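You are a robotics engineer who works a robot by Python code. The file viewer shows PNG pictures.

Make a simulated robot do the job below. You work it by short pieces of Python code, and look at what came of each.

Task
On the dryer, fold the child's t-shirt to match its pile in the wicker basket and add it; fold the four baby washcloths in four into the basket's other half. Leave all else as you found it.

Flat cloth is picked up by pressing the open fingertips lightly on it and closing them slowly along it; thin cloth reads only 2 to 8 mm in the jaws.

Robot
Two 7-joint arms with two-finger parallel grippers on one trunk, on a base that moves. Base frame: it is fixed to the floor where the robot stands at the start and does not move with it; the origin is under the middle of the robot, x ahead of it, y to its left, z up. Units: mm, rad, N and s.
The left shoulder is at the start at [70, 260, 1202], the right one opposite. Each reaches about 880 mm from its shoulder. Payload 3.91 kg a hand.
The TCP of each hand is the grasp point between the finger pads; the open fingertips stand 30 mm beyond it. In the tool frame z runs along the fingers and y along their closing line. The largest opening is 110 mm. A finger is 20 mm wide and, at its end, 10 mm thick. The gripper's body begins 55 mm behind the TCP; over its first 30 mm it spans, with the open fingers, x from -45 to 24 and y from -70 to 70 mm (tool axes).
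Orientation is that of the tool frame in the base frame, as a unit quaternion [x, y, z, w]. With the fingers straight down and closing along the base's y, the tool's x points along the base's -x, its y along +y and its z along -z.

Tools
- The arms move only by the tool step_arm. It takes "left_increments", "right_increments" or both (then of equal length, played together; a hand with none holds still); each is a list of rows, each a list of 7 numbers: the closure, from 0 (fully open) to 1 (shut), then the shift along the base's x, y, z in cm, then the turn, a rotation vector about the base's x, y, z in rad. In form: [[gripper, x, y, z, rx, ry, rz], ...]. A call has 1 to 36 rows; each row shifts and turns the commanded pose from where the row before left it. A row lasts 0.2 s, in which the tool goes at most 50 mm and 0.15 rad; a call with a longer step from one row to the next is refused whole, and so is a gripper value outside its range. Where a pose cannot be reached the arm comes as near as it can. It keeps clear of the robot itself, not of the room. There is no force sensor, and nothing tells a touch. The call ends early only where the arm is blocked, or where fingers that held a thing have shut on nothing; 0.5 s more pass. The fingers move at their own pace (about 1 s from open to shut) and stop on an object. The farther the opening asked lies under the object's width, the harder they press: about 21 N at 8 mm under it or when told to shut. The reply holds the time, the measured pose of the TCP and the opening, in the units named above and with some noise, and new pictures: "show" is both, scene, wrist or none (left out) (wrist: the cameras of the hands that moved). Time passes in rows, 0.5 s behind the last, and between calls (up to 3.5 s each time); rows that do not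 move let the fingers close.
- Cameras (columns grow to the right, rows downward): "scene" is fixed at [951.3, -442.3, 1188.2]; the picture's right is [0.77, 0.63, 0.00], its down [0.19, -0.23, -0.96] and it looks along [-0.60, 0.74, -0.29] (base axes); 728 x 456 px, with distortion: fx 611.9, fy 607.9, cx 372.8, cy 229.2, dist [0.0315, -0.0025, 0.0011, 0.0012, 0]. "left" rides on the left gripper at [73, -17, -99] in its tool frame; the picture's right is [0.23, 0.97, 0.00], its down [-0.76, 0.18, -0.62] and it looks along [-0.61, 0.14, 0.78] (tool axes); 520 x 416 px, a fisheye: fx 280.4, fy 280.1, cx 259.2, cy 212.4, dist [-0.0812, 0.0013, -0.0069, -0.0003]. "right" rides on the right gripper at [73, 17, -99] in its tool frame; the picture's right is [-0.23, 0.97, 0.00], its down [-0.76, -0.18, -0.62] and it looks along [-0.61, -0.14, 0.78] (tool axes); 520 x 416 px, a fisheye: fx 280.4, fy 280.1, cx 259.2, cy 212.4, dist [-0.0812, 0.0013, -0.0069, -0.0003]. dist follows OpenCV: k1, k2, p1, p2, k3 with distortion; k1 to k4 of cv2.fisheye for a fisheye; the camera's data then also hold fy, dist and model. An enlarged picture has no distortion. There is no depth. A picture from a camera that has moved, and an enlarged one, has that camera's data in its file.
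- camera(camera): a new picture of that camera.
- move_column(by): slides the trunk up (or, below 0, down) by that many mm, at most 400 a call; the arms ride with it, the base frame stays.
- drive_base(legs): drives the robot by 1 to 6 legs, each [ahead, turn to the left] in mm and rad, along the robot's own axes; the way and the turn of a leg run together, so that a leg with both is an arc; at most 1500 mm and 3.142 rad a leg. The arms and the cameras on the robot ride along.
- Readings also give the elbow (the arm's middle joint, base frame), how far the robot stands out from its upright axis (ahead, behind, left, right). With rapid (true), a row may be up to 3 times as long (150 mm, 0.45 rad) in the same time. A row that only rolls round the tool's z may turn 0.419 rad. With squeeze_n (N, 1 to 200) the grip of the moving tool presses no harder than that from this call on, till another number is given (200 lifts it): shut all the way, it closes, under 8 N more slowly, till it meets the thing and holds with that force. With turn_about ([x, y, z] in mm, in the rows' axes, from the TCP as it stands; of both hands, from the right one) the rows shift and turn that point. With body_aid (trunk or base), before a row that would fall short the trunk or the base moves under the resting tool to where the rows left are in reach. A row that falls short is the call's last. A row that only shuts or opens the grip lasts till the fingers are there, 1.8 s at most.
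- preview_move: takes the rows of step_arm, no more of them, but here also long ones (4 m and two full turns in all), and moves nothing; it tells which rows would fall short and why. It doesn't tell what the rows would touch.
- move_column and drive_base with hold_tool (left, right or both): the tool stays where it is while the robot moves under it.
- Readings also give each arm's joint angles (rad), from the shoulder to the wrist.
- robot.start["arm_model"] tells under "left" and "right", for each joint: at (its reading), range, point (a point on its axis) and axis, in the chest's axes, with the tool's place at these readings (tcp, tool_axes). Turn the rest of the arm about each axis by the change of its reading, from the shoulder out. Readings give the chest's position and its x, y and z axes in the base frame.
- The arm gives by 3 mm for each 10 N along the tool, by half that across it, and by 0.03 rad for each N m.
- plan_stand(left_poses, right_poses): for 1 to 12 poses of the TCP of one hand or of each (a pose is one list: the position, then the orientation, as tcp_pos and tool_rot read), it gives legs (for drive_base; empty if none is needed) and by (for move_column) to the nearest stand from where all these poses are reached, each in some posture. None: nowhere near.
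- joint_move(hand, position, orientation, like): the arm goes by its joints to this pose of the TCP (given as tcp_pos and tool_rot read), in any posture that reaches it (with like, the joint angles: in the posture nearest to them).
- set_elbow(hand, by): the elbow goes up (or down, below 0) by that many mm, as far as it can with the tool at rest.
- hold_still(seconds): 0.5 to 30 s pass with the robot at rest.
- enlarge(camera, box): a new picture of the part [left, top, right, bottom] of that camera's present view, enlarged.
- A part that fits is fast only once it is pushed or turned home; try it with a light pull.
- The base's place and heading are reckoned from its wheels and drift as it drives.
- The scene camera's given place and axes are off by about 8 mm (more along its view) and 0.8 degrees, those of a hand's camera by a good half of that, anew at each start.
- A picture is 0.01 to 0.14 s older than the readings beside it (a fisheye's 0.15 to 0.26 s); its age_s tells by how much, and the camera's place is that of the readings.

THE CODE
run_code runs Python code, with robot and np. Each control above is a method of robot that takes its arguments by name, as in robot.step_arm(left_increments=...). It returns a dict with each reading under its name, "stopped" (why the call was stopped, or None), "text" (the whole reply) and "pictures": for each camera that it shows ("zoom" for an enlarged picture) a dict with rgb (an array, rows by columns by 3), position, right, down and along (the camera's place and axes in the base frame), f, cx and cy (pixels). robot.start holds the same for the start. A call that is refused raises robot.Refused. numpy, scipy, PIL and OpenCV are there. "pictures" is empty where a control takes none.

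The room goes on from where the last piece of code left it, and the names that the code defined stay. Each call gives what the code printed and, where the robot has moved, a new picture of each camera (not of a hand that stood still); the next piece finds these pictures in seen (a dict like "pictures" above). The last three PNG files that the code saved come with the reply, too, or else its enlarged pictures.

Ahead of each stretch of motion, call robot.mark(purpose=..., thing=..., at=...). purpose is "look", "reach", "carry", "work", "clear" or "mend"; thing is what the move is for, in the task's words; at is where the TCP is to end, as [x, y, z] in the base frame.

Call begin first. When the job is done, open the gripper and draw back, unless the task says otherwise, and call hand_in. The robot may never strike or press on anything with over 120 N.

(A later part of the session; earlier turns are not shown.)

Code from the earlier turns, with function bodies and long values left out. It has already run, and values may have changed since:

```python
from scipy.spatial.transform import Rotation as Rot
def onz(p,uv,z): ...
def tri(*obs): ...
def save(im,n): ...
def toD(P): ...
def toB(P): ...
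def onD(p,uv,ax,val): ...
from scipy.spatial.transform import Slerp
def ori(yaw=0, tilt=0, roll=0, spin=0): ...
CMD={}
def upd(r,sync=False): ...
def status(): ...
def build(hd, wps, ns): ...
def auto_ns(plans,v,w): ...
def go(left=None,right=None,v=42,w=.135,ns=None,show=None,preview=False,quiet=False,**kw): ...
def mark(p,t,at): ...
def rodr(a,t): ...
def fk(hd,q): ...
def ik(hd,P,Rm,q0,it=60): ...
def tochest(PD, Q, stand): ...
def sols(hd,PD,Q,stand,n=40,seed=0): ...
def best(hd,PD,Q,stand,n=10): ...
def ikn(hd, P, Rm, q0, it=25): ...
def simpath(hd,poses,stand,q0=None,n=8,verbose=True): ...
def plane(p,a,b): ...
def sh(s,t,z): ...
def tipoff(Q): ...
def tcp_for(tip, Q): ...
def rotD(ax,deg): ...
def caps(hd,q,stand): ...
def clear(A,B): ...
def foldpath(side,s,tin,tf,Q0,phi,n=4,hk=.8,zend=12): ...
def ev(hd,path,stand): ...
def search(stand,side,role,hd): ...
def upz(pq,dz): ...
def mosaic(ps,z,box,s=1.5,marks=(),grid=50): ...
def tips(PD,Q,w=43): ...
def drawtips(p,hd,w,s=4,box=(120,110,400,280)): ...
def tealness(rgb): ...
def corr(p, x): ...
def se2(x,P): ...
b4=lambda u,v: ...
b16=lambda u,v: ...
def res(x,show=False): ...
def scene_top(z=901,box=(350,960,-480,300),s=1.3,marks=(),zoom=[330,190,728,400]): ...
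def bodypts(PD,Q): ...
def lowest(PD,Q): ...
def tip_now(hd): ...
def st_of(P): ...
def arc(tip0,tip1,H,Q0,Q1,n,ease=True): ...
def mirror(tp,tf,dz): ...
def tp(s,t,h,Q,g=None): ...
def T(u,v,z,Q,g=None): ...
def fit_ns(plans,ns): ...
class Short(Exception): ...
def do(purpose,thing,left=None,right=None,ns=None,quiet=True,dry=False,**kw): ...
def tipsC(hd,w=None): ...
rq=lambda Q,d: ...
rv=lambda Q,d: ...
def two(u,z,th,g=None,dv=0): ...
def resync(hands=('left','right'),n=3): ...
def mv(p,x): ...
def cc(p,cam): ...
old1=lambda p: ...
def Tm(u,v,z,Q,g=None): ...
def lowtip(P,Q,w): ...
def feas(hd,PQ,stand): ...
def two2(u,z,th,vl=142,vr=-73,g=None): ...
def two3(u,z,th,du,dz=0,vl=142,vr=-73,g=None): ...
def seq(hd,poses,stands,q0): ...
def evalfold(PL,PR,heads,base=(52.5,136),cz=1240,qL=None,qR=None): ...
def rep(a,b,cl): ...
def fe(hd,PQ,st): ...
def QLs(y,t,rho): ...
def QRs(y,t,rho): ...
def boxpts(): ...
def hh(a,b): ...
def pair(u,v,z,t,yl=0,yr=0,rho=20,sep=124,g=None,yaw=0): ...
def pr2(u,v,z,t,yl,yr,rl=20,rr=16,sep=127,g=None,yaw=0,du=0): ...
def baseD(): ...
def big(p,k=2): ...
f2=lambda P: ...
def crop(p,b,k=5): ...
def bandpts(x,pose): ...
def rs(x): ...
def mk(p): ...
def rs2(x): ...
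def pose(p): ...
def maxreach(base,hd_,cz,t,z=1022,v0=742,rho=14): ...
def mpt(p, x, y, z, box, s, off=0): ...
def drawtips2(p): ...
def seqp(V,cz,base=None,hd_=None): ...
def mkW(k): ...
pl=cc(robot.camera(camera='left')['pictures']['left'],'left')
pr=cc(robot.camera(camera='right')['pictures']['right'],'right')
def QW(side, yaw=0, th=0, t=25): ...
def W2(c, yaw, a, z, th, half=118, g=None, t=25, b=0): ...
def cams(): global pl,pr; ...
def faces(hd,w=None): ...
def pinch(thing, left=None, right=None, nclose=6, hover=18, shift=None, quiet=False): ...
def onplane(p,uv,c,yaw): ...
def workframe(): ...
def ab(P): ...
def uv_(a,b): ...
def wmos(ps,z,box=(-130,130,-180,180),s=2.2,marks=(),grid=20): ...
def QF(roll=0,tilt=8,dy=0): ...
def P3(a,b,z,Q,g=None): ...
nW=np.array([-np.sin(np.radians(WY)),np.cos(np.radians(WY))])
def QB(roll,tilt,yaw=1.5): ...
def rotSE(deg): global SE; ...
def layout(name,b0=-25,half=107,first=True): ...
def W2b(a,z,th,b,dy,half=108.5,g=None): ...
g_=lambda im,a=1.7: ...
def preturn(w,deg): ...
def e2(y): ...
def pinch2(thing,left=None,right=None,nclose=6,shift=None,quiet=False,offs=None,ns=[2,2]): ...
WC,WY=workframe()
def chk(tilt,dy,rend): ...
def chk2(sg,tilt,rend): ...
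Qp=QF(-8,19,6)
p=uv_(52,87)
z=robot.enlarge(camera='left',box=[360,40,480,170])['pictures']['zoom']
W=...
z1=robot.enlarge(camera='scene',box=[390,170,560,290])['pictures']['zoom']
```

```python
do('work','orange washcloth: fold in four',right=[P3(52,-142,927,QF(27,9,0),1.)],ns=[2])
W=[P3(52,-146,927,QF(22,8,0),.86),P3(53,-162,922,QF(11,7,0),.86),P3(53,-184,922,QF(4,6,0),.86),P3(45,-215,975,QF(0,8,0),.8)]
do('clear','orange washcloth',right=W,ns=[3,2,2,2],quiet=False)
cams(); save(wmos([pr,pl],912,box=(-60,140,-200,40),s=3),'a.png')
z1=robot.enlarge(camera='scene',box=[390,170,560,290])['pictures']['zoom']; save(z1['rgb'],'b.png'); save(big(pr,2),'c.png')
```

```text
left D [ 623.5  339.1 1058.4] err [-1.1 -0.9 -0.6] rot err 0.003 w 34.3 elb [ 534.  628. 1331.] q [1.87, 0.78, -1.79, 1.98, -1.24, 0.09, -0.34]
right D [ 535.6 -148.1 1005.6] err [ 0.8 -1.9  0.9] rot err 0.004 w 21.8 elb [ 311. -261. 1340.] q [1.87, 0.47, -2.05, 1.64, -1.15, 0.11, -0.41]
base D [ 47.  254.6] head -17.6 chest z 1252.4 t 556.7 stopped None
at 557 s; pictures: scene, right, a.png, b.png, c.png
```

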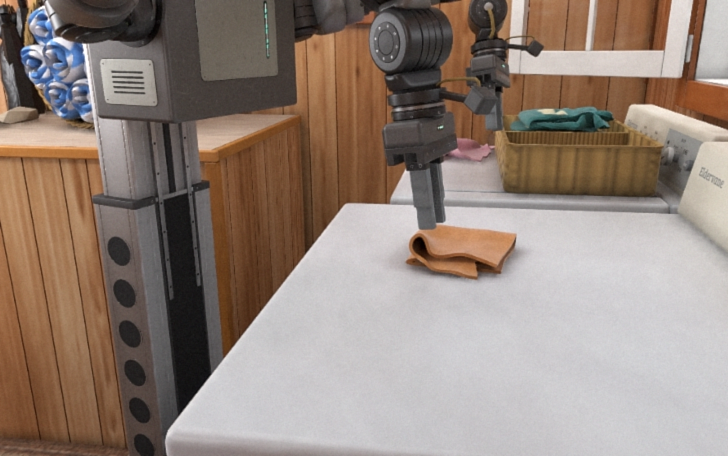

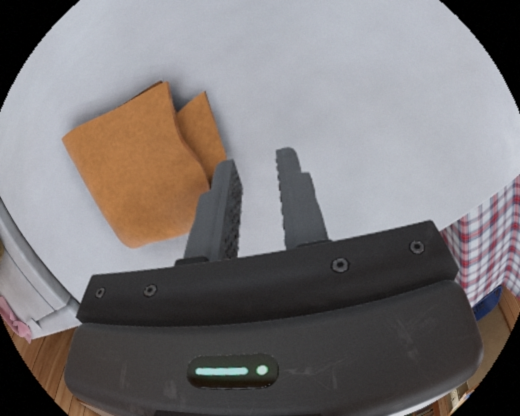

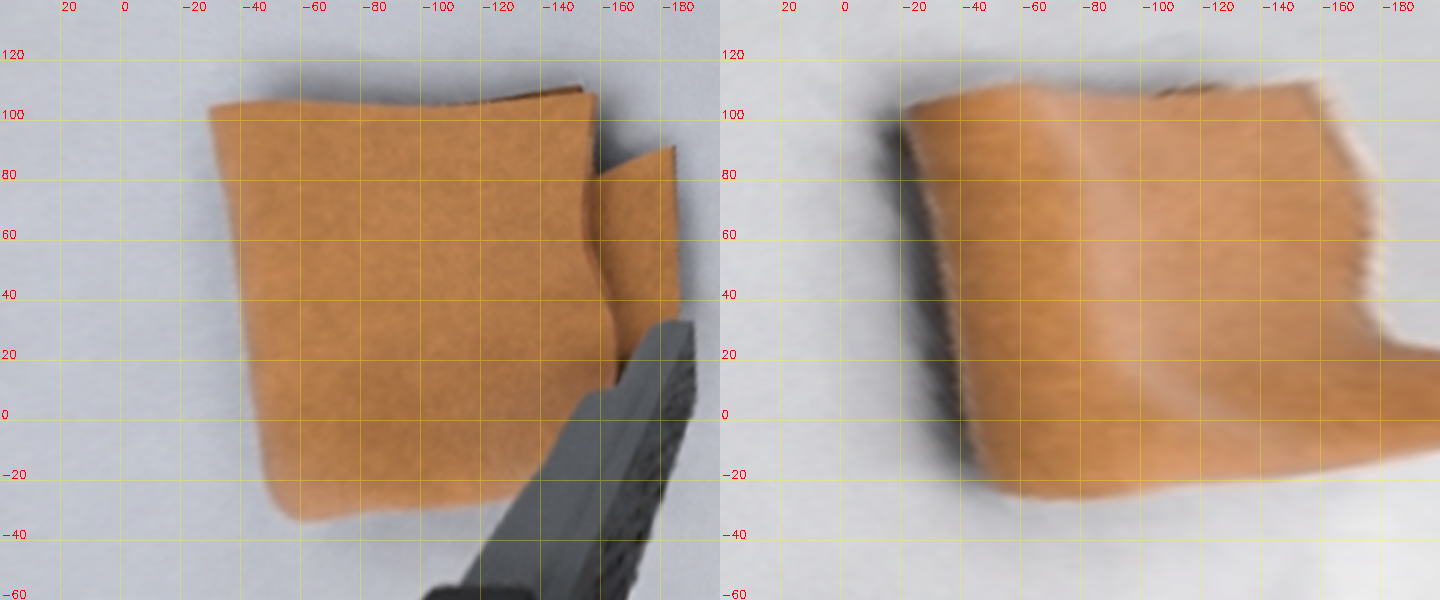

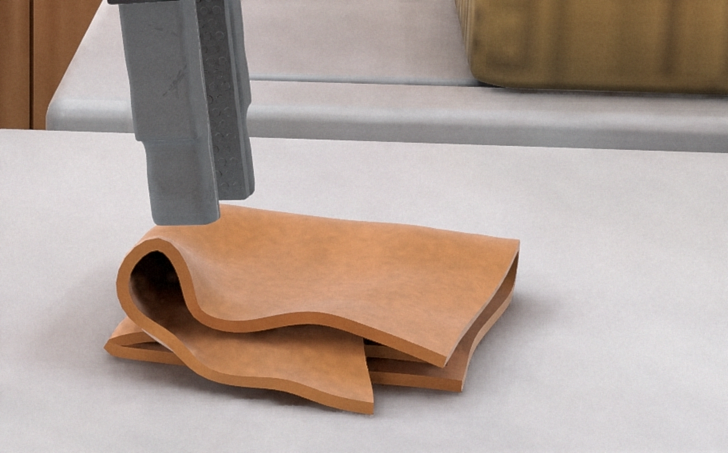

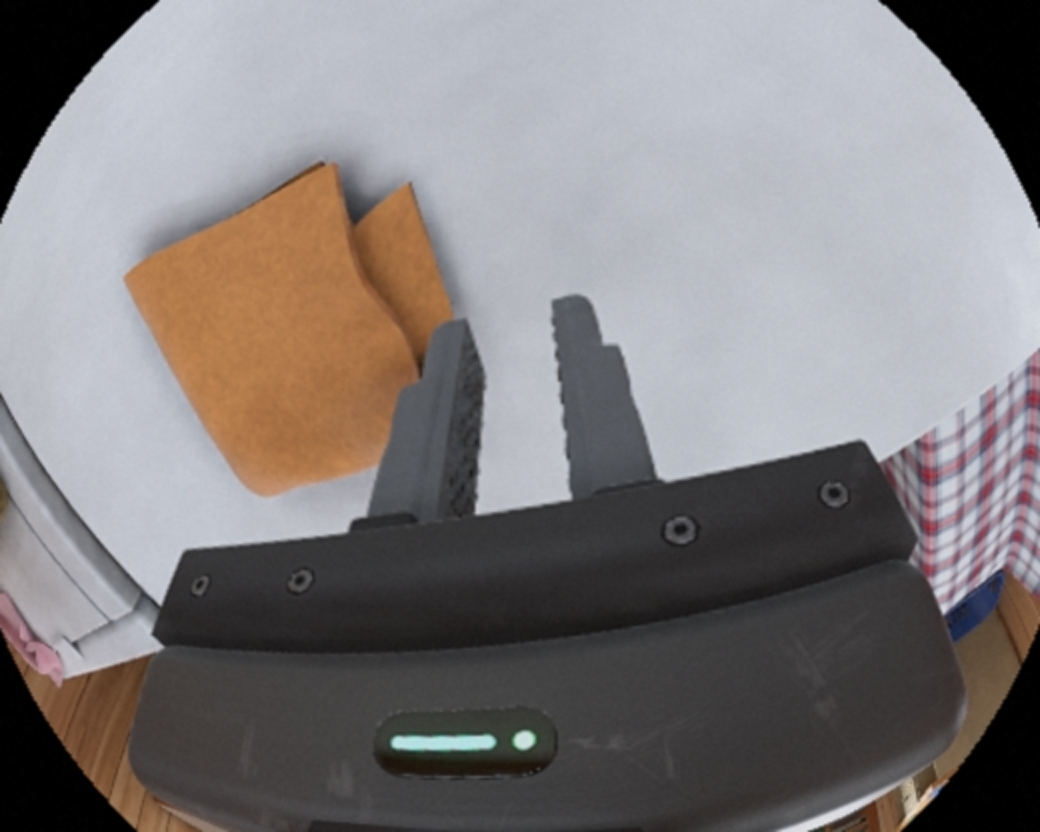

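```python
Qf=QF(-11,10,8)
Rw=Tm(445,-150,1060,QW(-1,WY,0),.755)
Sr=Slerp([0,1],Rot.concatenate([CMD['right'][1],Rw[1]]))
WL=[P3(15,110,1010,QF(-11,10,4),.675),P3(42,-46,962,Qf,.675)]
WR=[Tm(485,-170,1030,Sr(.55),.77),Rw]
seqp(list(zip(WL+[P3(42,-60,911,Qf,1)],WR+[Rw])),1251)
do('reach','orange washcloth: thick fold',left=WL,right=WR,lead='left',quiet=False)
cams(); save(wmos([pl],915,box=(-60,140,-200,20),s=3.5,marks=[f[:2] for f in faces('left')]),'a.png')
z1=robot.enlarge(camera='scene',box=[390,170,560,290])['pictures']['zoom']; save(z1['rgb'],'b.png'); save(big(pl,2),'c.png')
```

```text
L err [0 0 0] mar [0.3 0.3 0.2] | R err [0 0 0] mar [0.4 0.4 0.4] | clr [270 143 135]
  hh [263, 153, 173] low [1071, 1023, 972]
left D [581.8  19.4 990.3] err [-0.9 -1.6 -0.7] rot err 0.003 w 34.3 elb [ 530.  308. 1289.] q [1.69, -0.08, -1.8, 1.29, -1.17, 0.01, -0.02]
right D [ 442.1 -164.5 1087.7] err [ 0.9 -2.4  0.5] rot err 0.001 w 27.7 elb [ 176. -347. 1370.] q [2.1, 0.87, -2.12, 1.9, -0.94, 0.5, -2.02]
base D [ 47.1 254.5] head -17.6 chest z 1250.9 t 560.4 stopped None
at 560 s; pictures: scene, right, left, a.png, b.png, c.png
```

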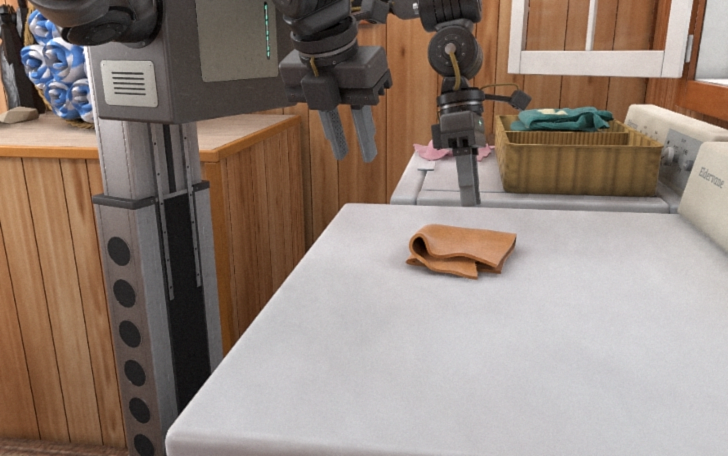

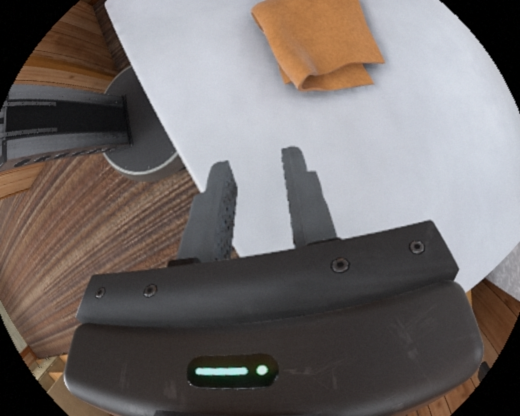

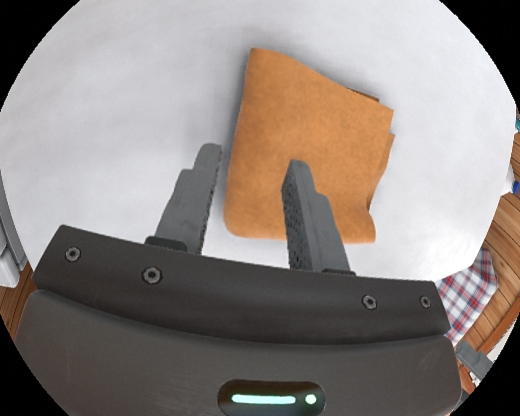

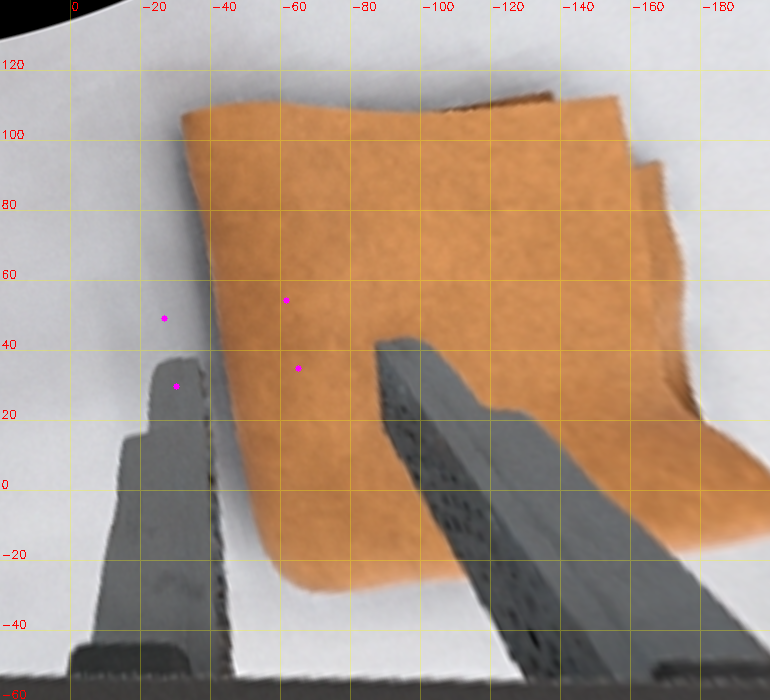

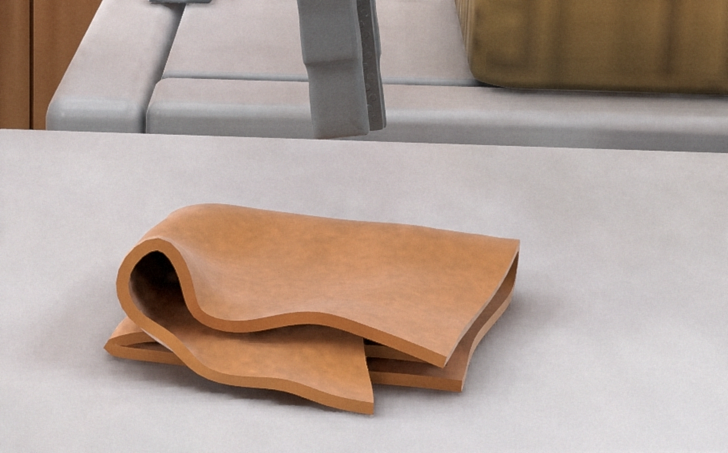

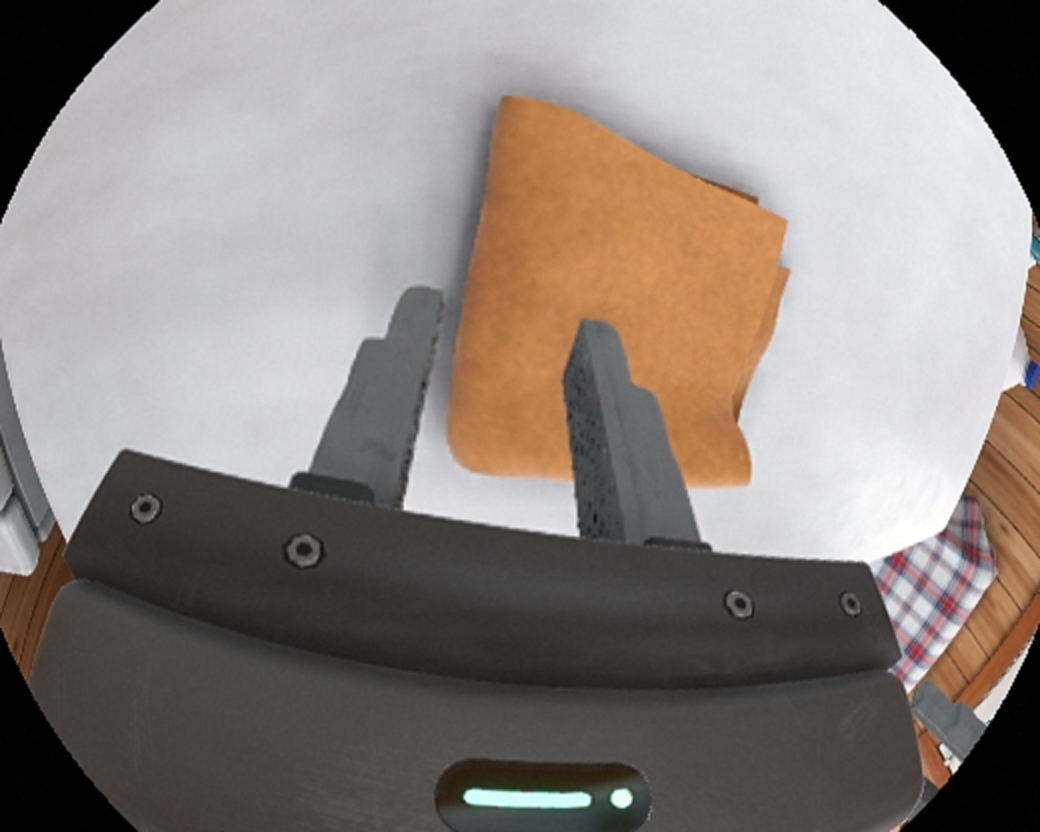

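```python
Qf=QF(-11,10,9); p=uv_(42,-57)
pinch2('orange washcloth: thick fold',left=(p[0],p[1],910,Qf,.61,-e2(WY+99)),offs={'left':(0,0,28)},nclose=7)
z1=robot.enlarge(camera='scene',box=[390,170,560,290])['pictures']['zoom']; save(z1['rgb'],'a.png')
do('carry','orange washcloth: to the basket',left=[P3(45,-82,945,Qf,1.),P3(48,-98,1005,Qf,1.),P3(52,-85,1085,QF(-12,10,10),1.)],ns=[2,2,3],quiet=False)
cams(); z1=robot.enlarge(camera='scene',box=[360,80,600,280])['pictures']['zoom']; save(z1['rgb'],'b.png')
z=robot.enlarge(camera='right',box=[200,0,460,150])['pictures']['zoom']; save(z['rgb'],'c.png')
```

```text
left D [575.4  -8.1 940.9] err [-1.2 -1.2  1.9] rot err 0.003 w 12.5 elb [ 514.  275. 1252.] q [1.6, -0.18, -1.85, 1.13, -1.11, -0.02, -0.05]
right D [ 441.5 -163.9 1088.2] err [ 0.3 -1.8  1. ] rot err 0.001 w 27.7 elb [ 176. -347. 1370.] q [2.1, 0.87, -2.12, 1.9, -0.94, 0.5, -2.02]
base D [ 47.1 254.5] head -17.6 chest z 1251.0 t 563.8 stopped None
left D [ 580.1  -19.5 1113.8] err [-0.2 -0.7 -0.1] rot err 0.005 w 10.1 elb [ 489.  275. 1371.] q [1.92, -0.2, -1.78, 1.1, -1.25, 0.27, -0.0]
right D [ 442.4 -164.  1087.9] err [ 1.2 -1.9  0.7] rot err 0.001 w 27.7 elb [ 176. -347. 1370.] q [2.1, 0.87, -2.12, 1.9, -0.94, 0.5, -2.02]
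base D [ 47.  254.6] head -17.6 chest z 1250.9 t 565.7 stopped None
at 566 s; pictures: scene, left, a.png, b.png, c.png
```

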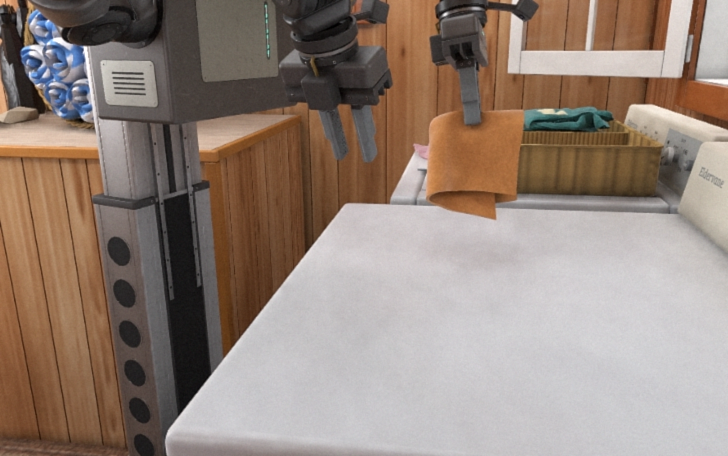

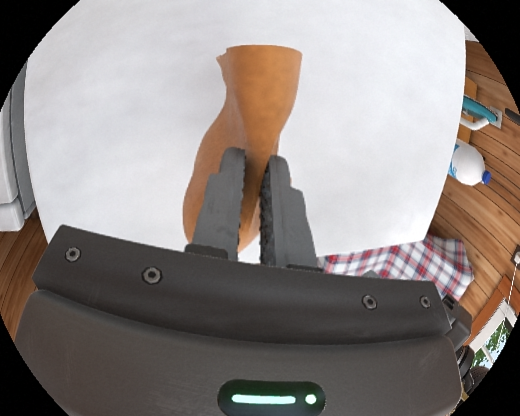

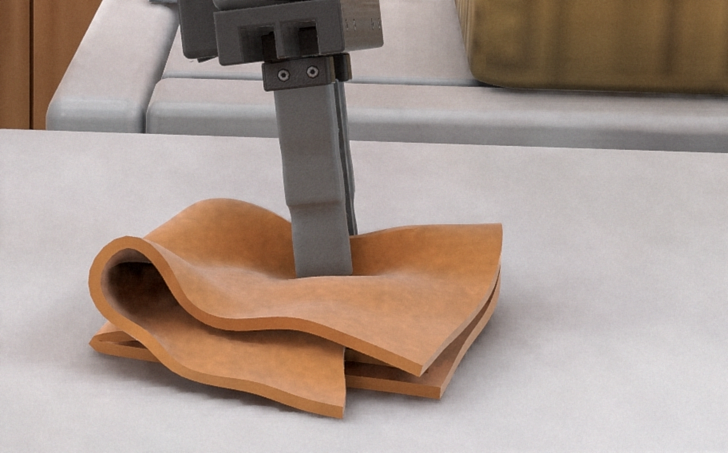

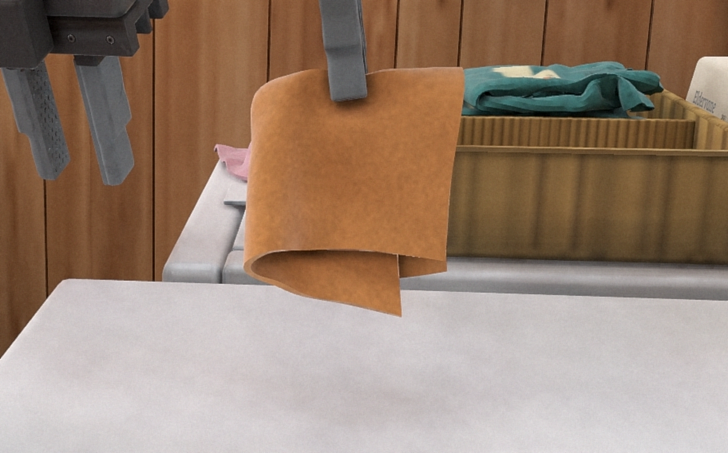

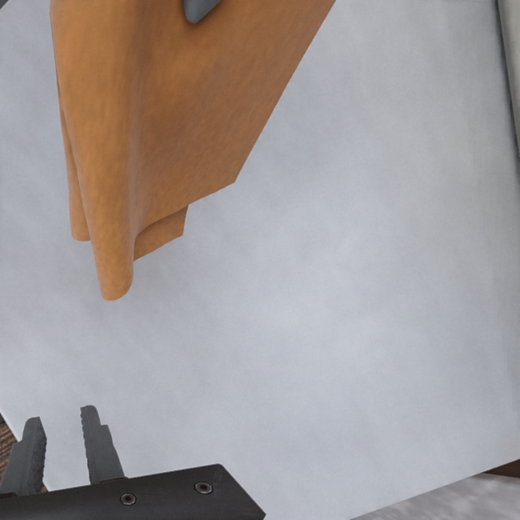

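```python
pz=cc(z1,'scene'); pzr=cc(z,'right')
for a_,b_ in [((401,317),(183,237)),((447,271),(236,181))]:
    X,e=tri((pz,a_),(pzr,b_)); print(toD(X).round(),e)
print(np.mean(faces('left',10),0).round())
W=[Tm(660,150,1150,QB(-13,10,-5)),Tm(790,330,1160,QB(-14,11,-2)),Tm(856,398,1135,QB(-15,11,0)),Tm(858,404,1075,QB(-15,11,0))]
do('carry',"orange washcloth: into the basket's empty half",left=W,ns=[5,5,3,3],quiet=False)
cams(); save(g_(big(pl,2),1.3),'a.png'); z1=robot.enlarge(camera='scene',box=[470,40,700,220])['pictures']['zoom']; save(z1['rgb'],'b.png')
save(g_(mosaic([pl],925,(640,950,340,620),2.2,marks=faces('left',10)),1.3),'c.png')
```

```text
[621. -59. 954.] [2.1, 2.1]
[648. -58. 985.] [0.1, 0.1]
[ 585.  -26. 1085.]
left D [ 851.8  410.7 1102.6] err [-0.5 -0.9 -0.8] rot err 0.005 w 9.0 elb [ 556.  532. 1354.] q [1.93, 0.5, -2.21, 0.83, -1.07, 0.62, -0.77]
right D [ 442.4 -164.2 1087.8] err [ 1.2 -2.1  0.6] rot err 0.001 w 27.7 elb [ 176. -347. 1371.] q [2.1, 0.87, -2.12, 1.9, -0.94, 0.5, -2.02]
base D [ 47.1 254.5] head -17.6 chest z 1251.2 t 571.2 stopped None
at 572 s; pictures: scene, left, a.png, b.png, c.png
```

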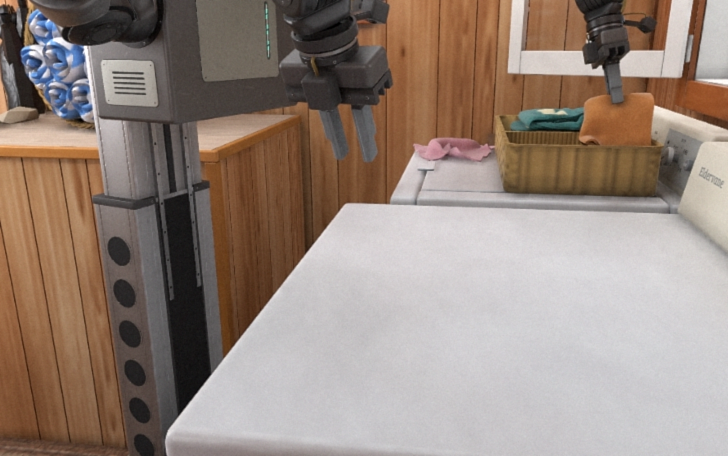

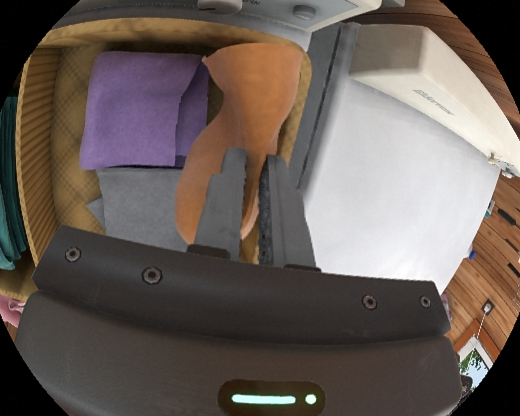

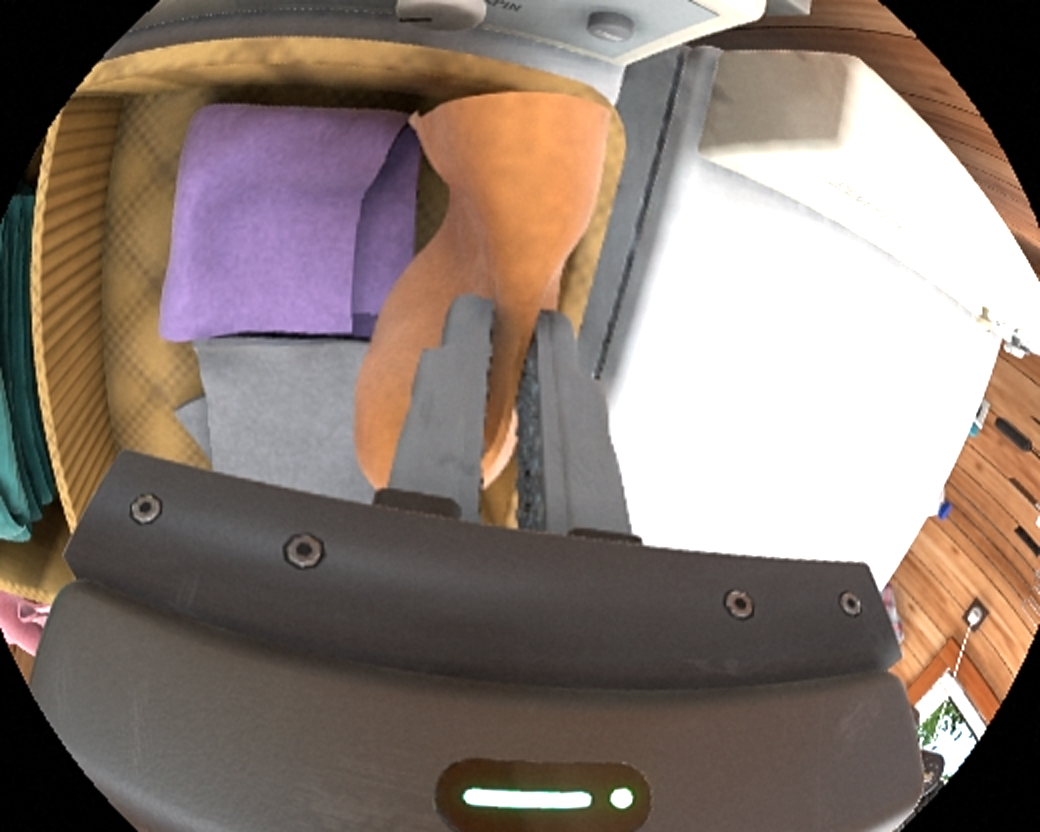

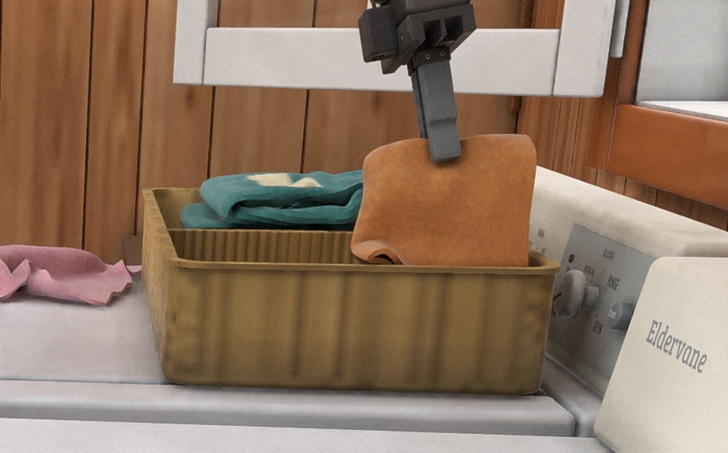

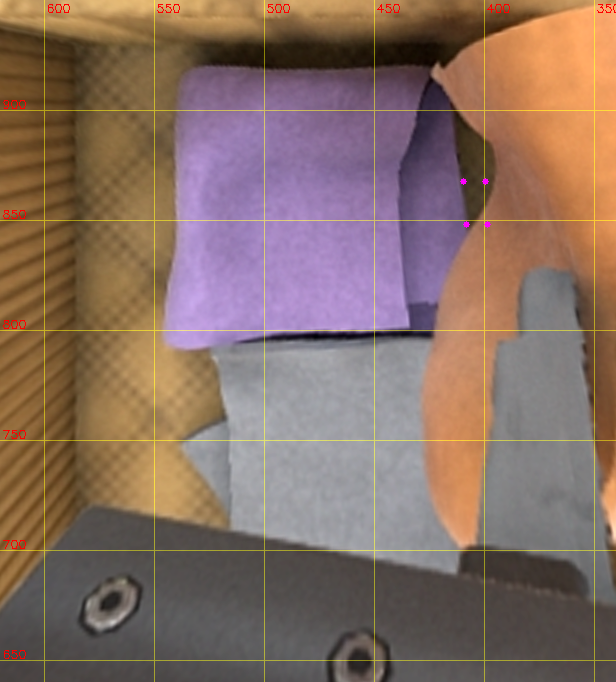

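```python
W=[Tm(857,410,1046,QB(-16,11,0)),Tm(857,440,1026,QB(-17,11,0)),Tm(857,478,1001,QB(-16,11,0)),Tm(857,503,977,QB(-12,11,0))]
print([round(lowest(*w[:2])) for w in W])
do('carry',"orange washcloth: lay it on the purple one",left=W,ns=[2,2,2,2],quiet=False)
cams(); save(g_(big(pl,2),1.3),'a.png'); z1=robot.enlarge(camera='scene',box=[470,40,700,220])['pictures']['zoom']; save(z1['rgb'],'b.png')
save(g_(mosaic([pl],940,(700,950,340,620),2.2,marks=faces('left',10)),1.3),'c.png')
```

```text
[1099, 1077, 1054, 1036]
left D [ 850.7  508.1 1005.5] err [-0.6 -1.1 -0.3] rot err 0.004 w 9.0 elb [ 554.  588. 1300.] q [1.79, 0.66, -2.23, 0.85, -0.95, 0.54, -0.88]
right D [ 442.3 -164.1 1087.8] err [ 1.1 -2.   0.6] rot err 0.001 w 27.7 elb [ 176. -347. 1371.] q [2.1, 0.87, -2.12, 1.9, -0.94, 0.5, -2.02]
base D [ 47.1 254.5] head -17.6 chest z 1251.2 t 574.2 stopped None
at 574 s; pictures: scene, left, a.png, b.png, c.png
```

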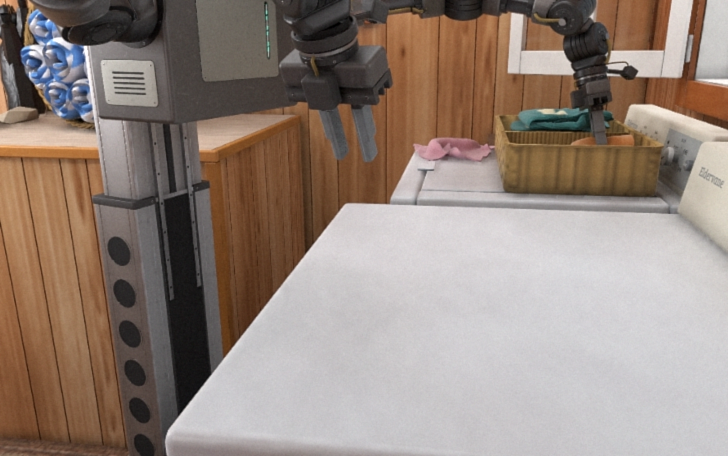

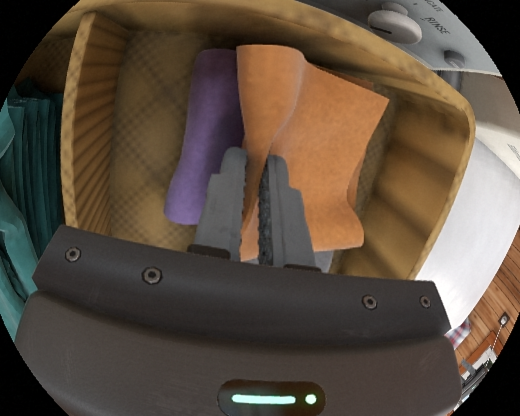

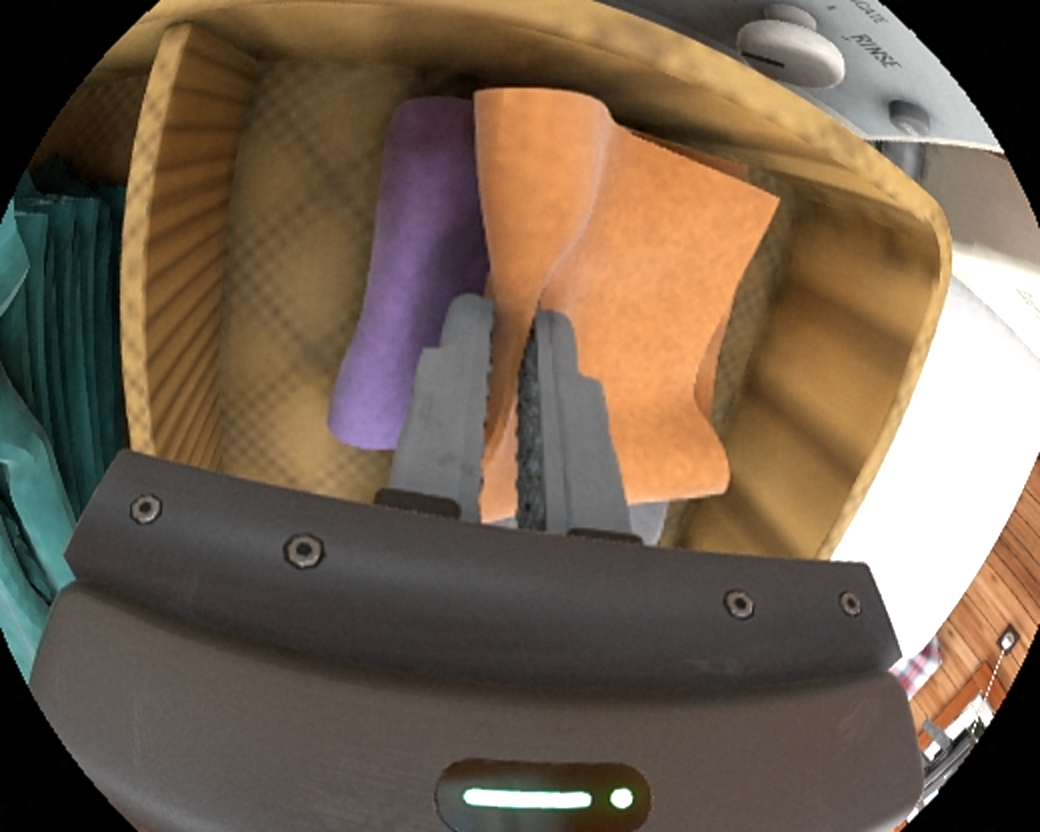

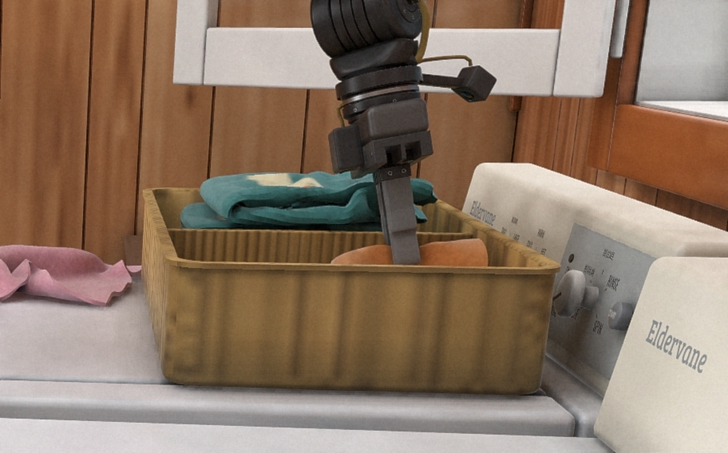

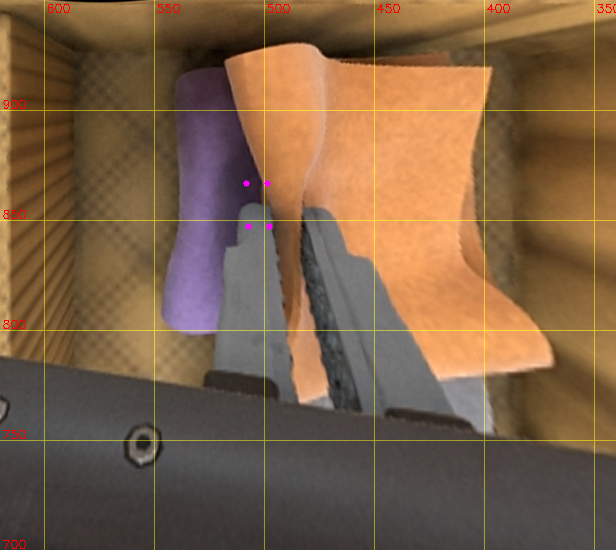

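```python
do('carry',"orange washcloth: lay it on the purple one",left=[Tm(858,520,958,QB(-8,11,0),1.)],ns=[2])
W=[Tm(858,532,958,QB(-7,11,0),.68),Tm(856,540,990,QB(-6,11,0),.66),Tm(815,525,1040,QB(-3,10,0),.6),Tm(770,500,1050,QB(0,8,0),.5)]
print([round(lowest(*w[:2])) for w in W])
do('clear',"orange washcloth",left=W,ns=[3,2,2,2],quiet=False)
cams(); save(g_(big(pl,2),1.3),'a.png'); z1=robot.enlarge(camera='scene',box=[470,40,700,220])['pictures']['zoom']; save(z1['rgb'],'b.png')
save(g_(mosaic([pl],945,(640,950,340,620),2.2),1.3),'c.png')
```

```text
[1024, 1057, 1112, 1128]
left D [ 765.2  499.3 1079.2] err [-0.6 -0.7 -0.5] rot err 0.005 w 55.0 elb [ 525.  625. 1364.] q [2.02, 0.75, -2.15, 1.33, -1.3, 0.27, -0.71]
right D [ 442.2 -164.1 1087.9] err [ 1.  -2.   0.7] rot err 0.001 w 27.7 elb [ 176. -347. 1370.] q [2.1, 0.87, -2.12, 1.9, -0.94, 0.5, -2.02]
base D [ 47.1 254.5] head -17.6 chest z 1251.0 t 577.6 stopped None
at 578 s; pictures: scene, left, a.png, b.png, c.png
```

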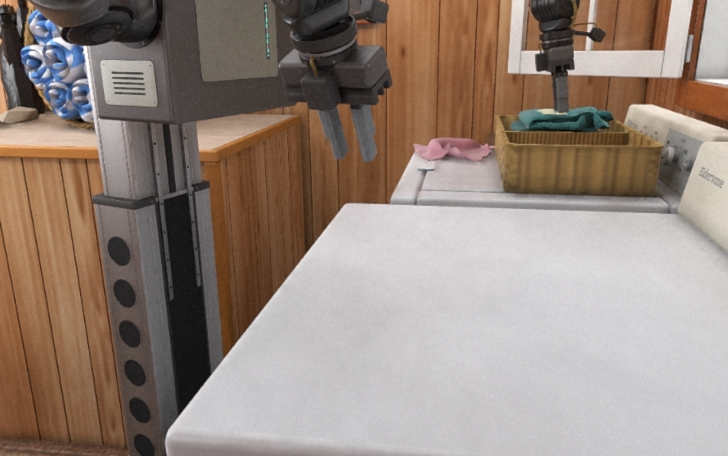

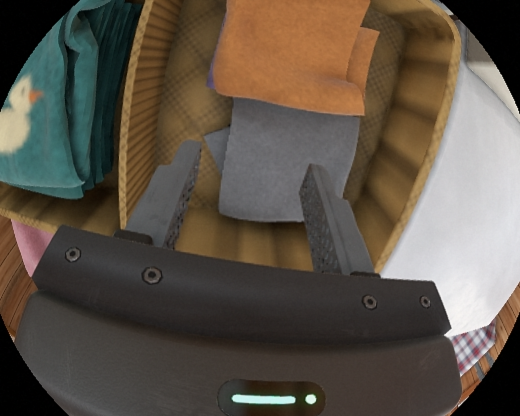

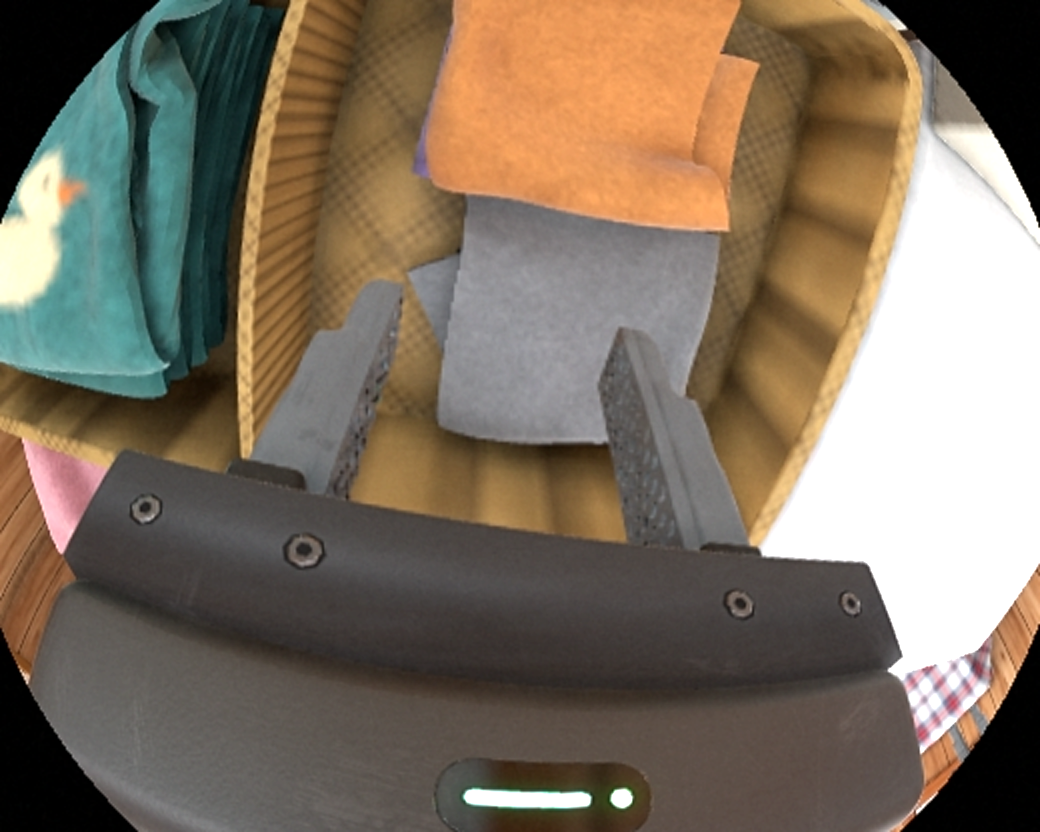

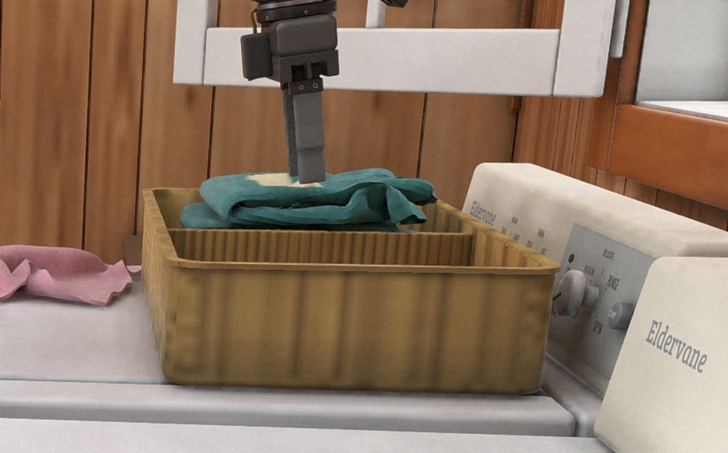

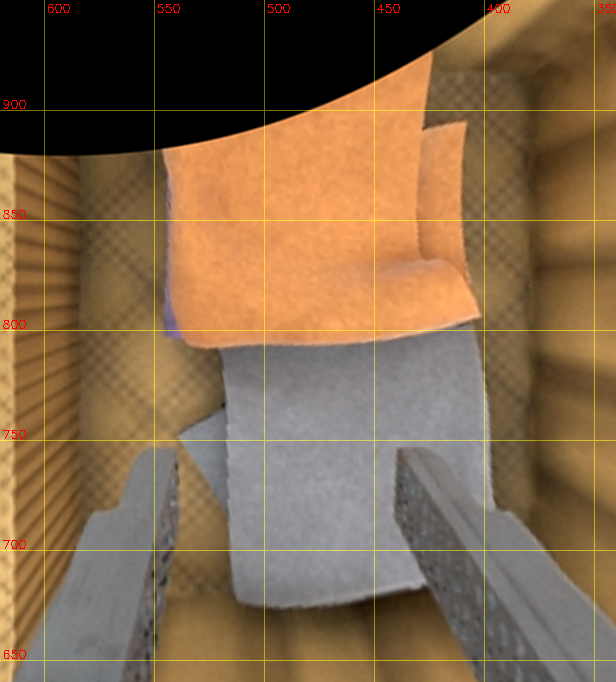

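```python
def QD(dy,roll=0,tilt=8): return Rot.from_euler('z',np.radians(WY+dy))*ori(0,tilt,roll,180)
st=(baseD()[0],baseD()[1],baseD()[2],1251)
L=[Tm(762,483,916,QB(0,6,0),1),Tm(745,460,1050,QB(0,12,0),1),Tm(735,440,1200,QB(0,20,-10),1),Tm(720,400,1340,QB(0,25,-20),1),P3(20,80,1320,QD(-40,0,25),1),P3(-80,-70,1250,QD(-45,0,25),1),P3(-30,-20,1160,QD(-45,-8,22),1),P3(50,55,1030,QD(-45,-12,18),1),P3(130,130,925,QD(-45,-15,12),1)]
Rw2=Tm(420,-260,1080,QW(-1,WY,0),.755)
seqp(list(zip(L,[Rw]*len(L))),1251); seqp(list(zip(L,[Rw2]*len(L))),1251);
print([ (w[0]+tipoff(w[1])).round() for w in L])
```

```text
L err [0 0 0 0 0 0 0 0 0] mar [0.3 0.3 0.2 0.2 0.3 0.4 0.4 0.4 0.3] | R err [0 0 0 0 0 0 0 0 0] mar [0.5 0.5 0.5 0.5 0.5 0.5 0.5 0.5 0.5] | clr [400 400 400 400 305 140 182 262 376]
  hh [605, 554, 545, 547, 317, 170, 172, 249, 370] low [996, 1118, 1118, 1118, 1118, 1118, 1118, 1081, 978]
L err [0 0 0 0 0 0 0 0 0] mar [0.3 0.3 0.2 0.2 0.3 0.4 0.4 0.4 0.3] | R err [0 0 0 0 0 0 0 0 0] mar [0.3 0.3 0.3 0.3 0.3 0.3 0.3 0.3 0.3] | clr [400 400 400 400 400 246 284 370 400]
  hh [718, 667, 655, 647, 407, 256, 279, 356, 475] low [996, 1124, 1138, 1138, 1138, 1138, 1138, 1081, 978]
[array([762., 483., 916.]), array([ 745.,  460., 1050.]), array([ 735.,  440., 1200.]), array([ 720.,  400., 1340.]), array([ 604.,  141., 1320.]), array([ 463.,   28., 1250.]), array([ 526.,   61., 1160.]), array([ 625.,  108., 1030.]), array([724., 156., 925.])]
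at 578 s; pictures: none, as the robot has not moved
```

```python
Qg=QB(0,6,0)
do('mend','grey washcloth: take it out to fold it again',left=[Tm(760,484,962,Qg,.62),Tm(761,483,916,Qg,.62)],ns=[3,3])
do('mend','grey washcloth: take it out to fold it again',left=[Tm(761,483,916,Qg,1.),Tm(761,483,916,Qg,1.)],ns=[7,2],quiet=False)
do('mend','grey washcloth: take it out to fold it again',left=[Tm(748,478,945,Qg,1.),Tm(738,455,1030,QB(0,12,0),1.)],ns=[2,3],quiet=False)
cams(); save(g_(big(pl,2),1.3),'a.png'); z1=robot.enlarge(camera='scene',box=[470,40,700,220])['pictures']['zoom']; save(z1['rgb'],'b.png')
```

```text
left D [756.9 479.6 951.1] err [-1.  -3.4  5.3] rot err 0.005 w 10.5 elb [ 546.  612. 1291.] q [1.76, 0.74, -2.12, 1.32, -1.12, 0.15, -0.65]
right D [ 441. -165. 1088.] err [-0.2 -2.9  0.8] rot err 0.004 w 27.7 elb [ 176. -347. 1370.] q [2.1, 0.87, -2.12, 1.9, -0.94, 0.5, -2.02]
base D [ 47.1 254.5] head -17.6 chest z 1251.0 t 582.5 stopped None
left D [ 731.7  454.4 1059. ] err [-0.1 -0.6 -0.3] rot err 0.006 w 9.8 elb [ 525.  633. 1354.] q [1.98, 0.78, -2.05, 1.6, -1.28, 0.09, -0.46]
right D [ 442.8 -163.8 1087.7] err [ 1.7 -1.7  0.5] rot err 0.001 w 27.7 elb [ 176. -347. 1371.] q [2.1, 0.87, -2.12, 1.9, -0.94, 0.5, -2.02]
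base D [ 47.1 254.5] head -17.6 chest z 1251.6 t 584.2 stopped None
at 584 s; pictures: scene, left, a.png, b.png
```

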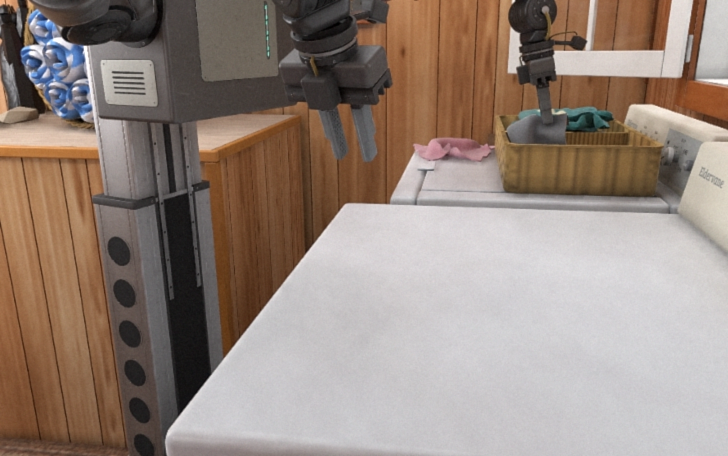

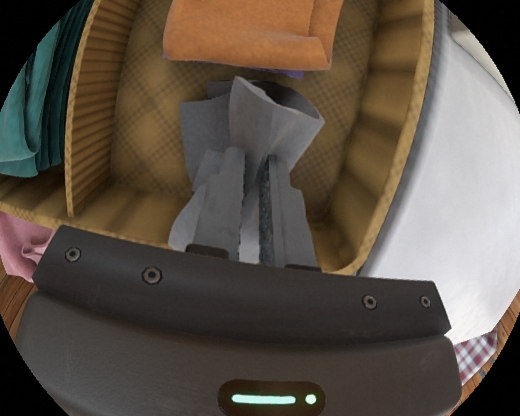

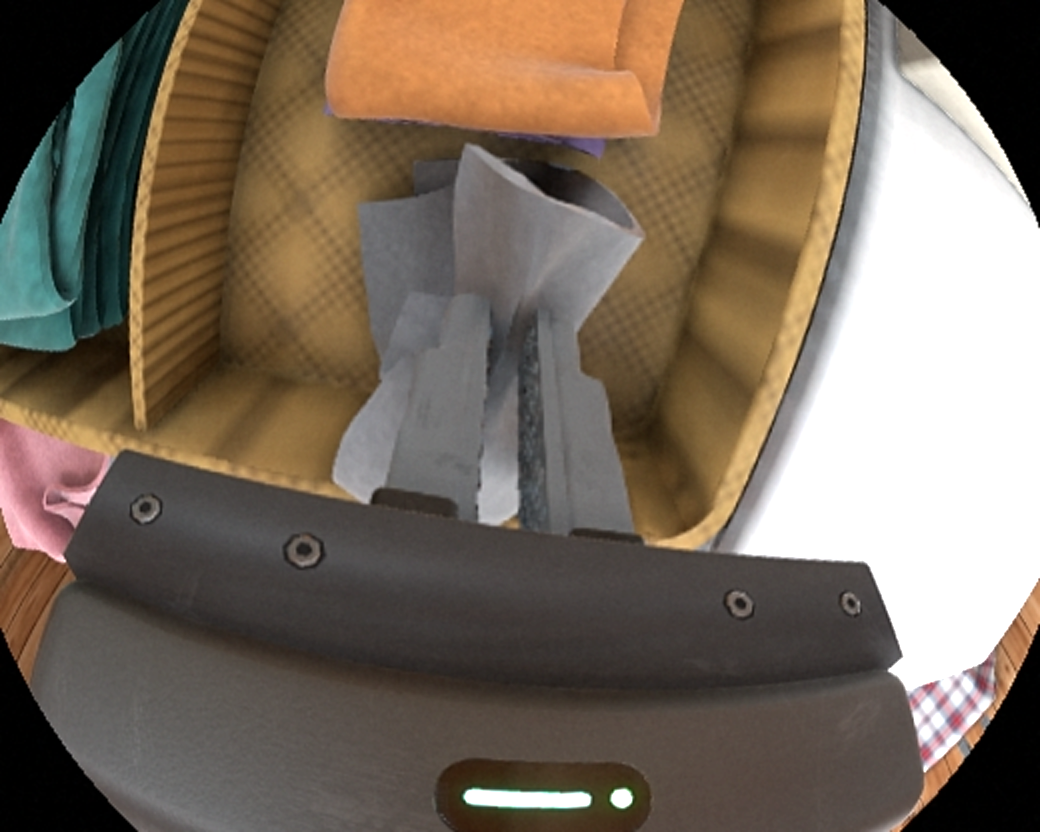

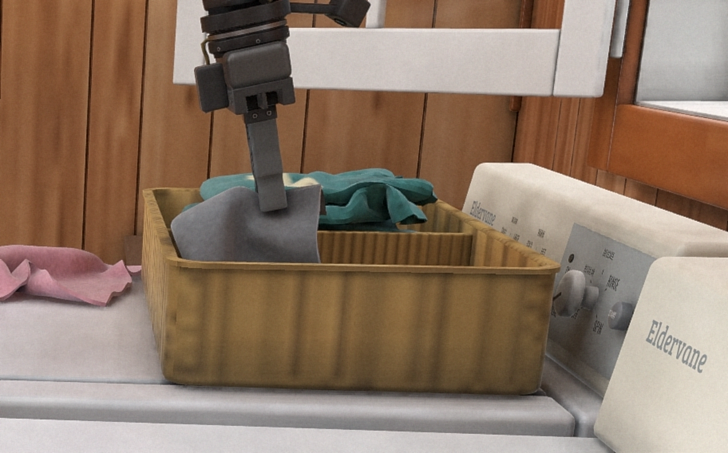

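```python
status()
W=[Tm(748,455,1170,QB(0,20,-4),1.),Tm(745,440,1310,QB(0,26,-12),1.),Tm(690,290,1320,QB(0,26,-30),1.),P3(10,70,1290,QD(-35,0,26),1.)]
do('mend','grey washcloth: to the dryer to fold it again',left=W,ns=[4,4,4,4],quiet=False)
cams(); save(g_(big(pl,2),1.2),'a.png'); z1=robot.enlarge(camera='scene',box=[300,0,640,260])['pictures']['zoom']; save(z1['rgb'],'b.png')
z=robot.enlarge(camera='right',box=[150,0,480,150])['pictures']['zoom']; save(z['rgb'],'c.png')
```

```text
left D [ 731.7  454.4 1059. ] err [-0.1 -0.6 -0.3] rot err 0.006 w 9.8 elb [ 525.  633. 1354.] q [1.98, 0.78, -2.05, 1.6, -1.28, 0.09, -0.46]
right D [ 442.8 -163.8 1087.7] err [ 1.7 -1.7  0.5] rot err 0.001 w 27.7 elb [ 176. -347. 1371.] q [2.1, 0.87, -2.12, 1.9, -0.94, 0.5, -2.02]
base D [ 47.1 254.5] head -17.6 chest z 1251.6 t 584.2 stopped None
left D [ 582.3  144.9 1317.1] err [-1.  -0.4  0.1] rot err 0.007 w 9.0 elb [ 454.  474. 1527.] q [2.43, 0.28, -1.86, 1.66, -1.1, 0.49, -0.64]
right D [ 442.4 -163.3 1088. ] err [ 1.2 -1.3  0.8] rot err 0.001 w 27.7 elb [ 176. -347. 1370.] q [2.1, 0.87, -2.12, 1.9, -0.94, 0.5, -2.02]
base D [ 47.1 254.5] head -17.6 chest z 1251.0 t 588.2 stopped None
at 589 s; pictures: scene, left, a.png, b.png, c.png
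```

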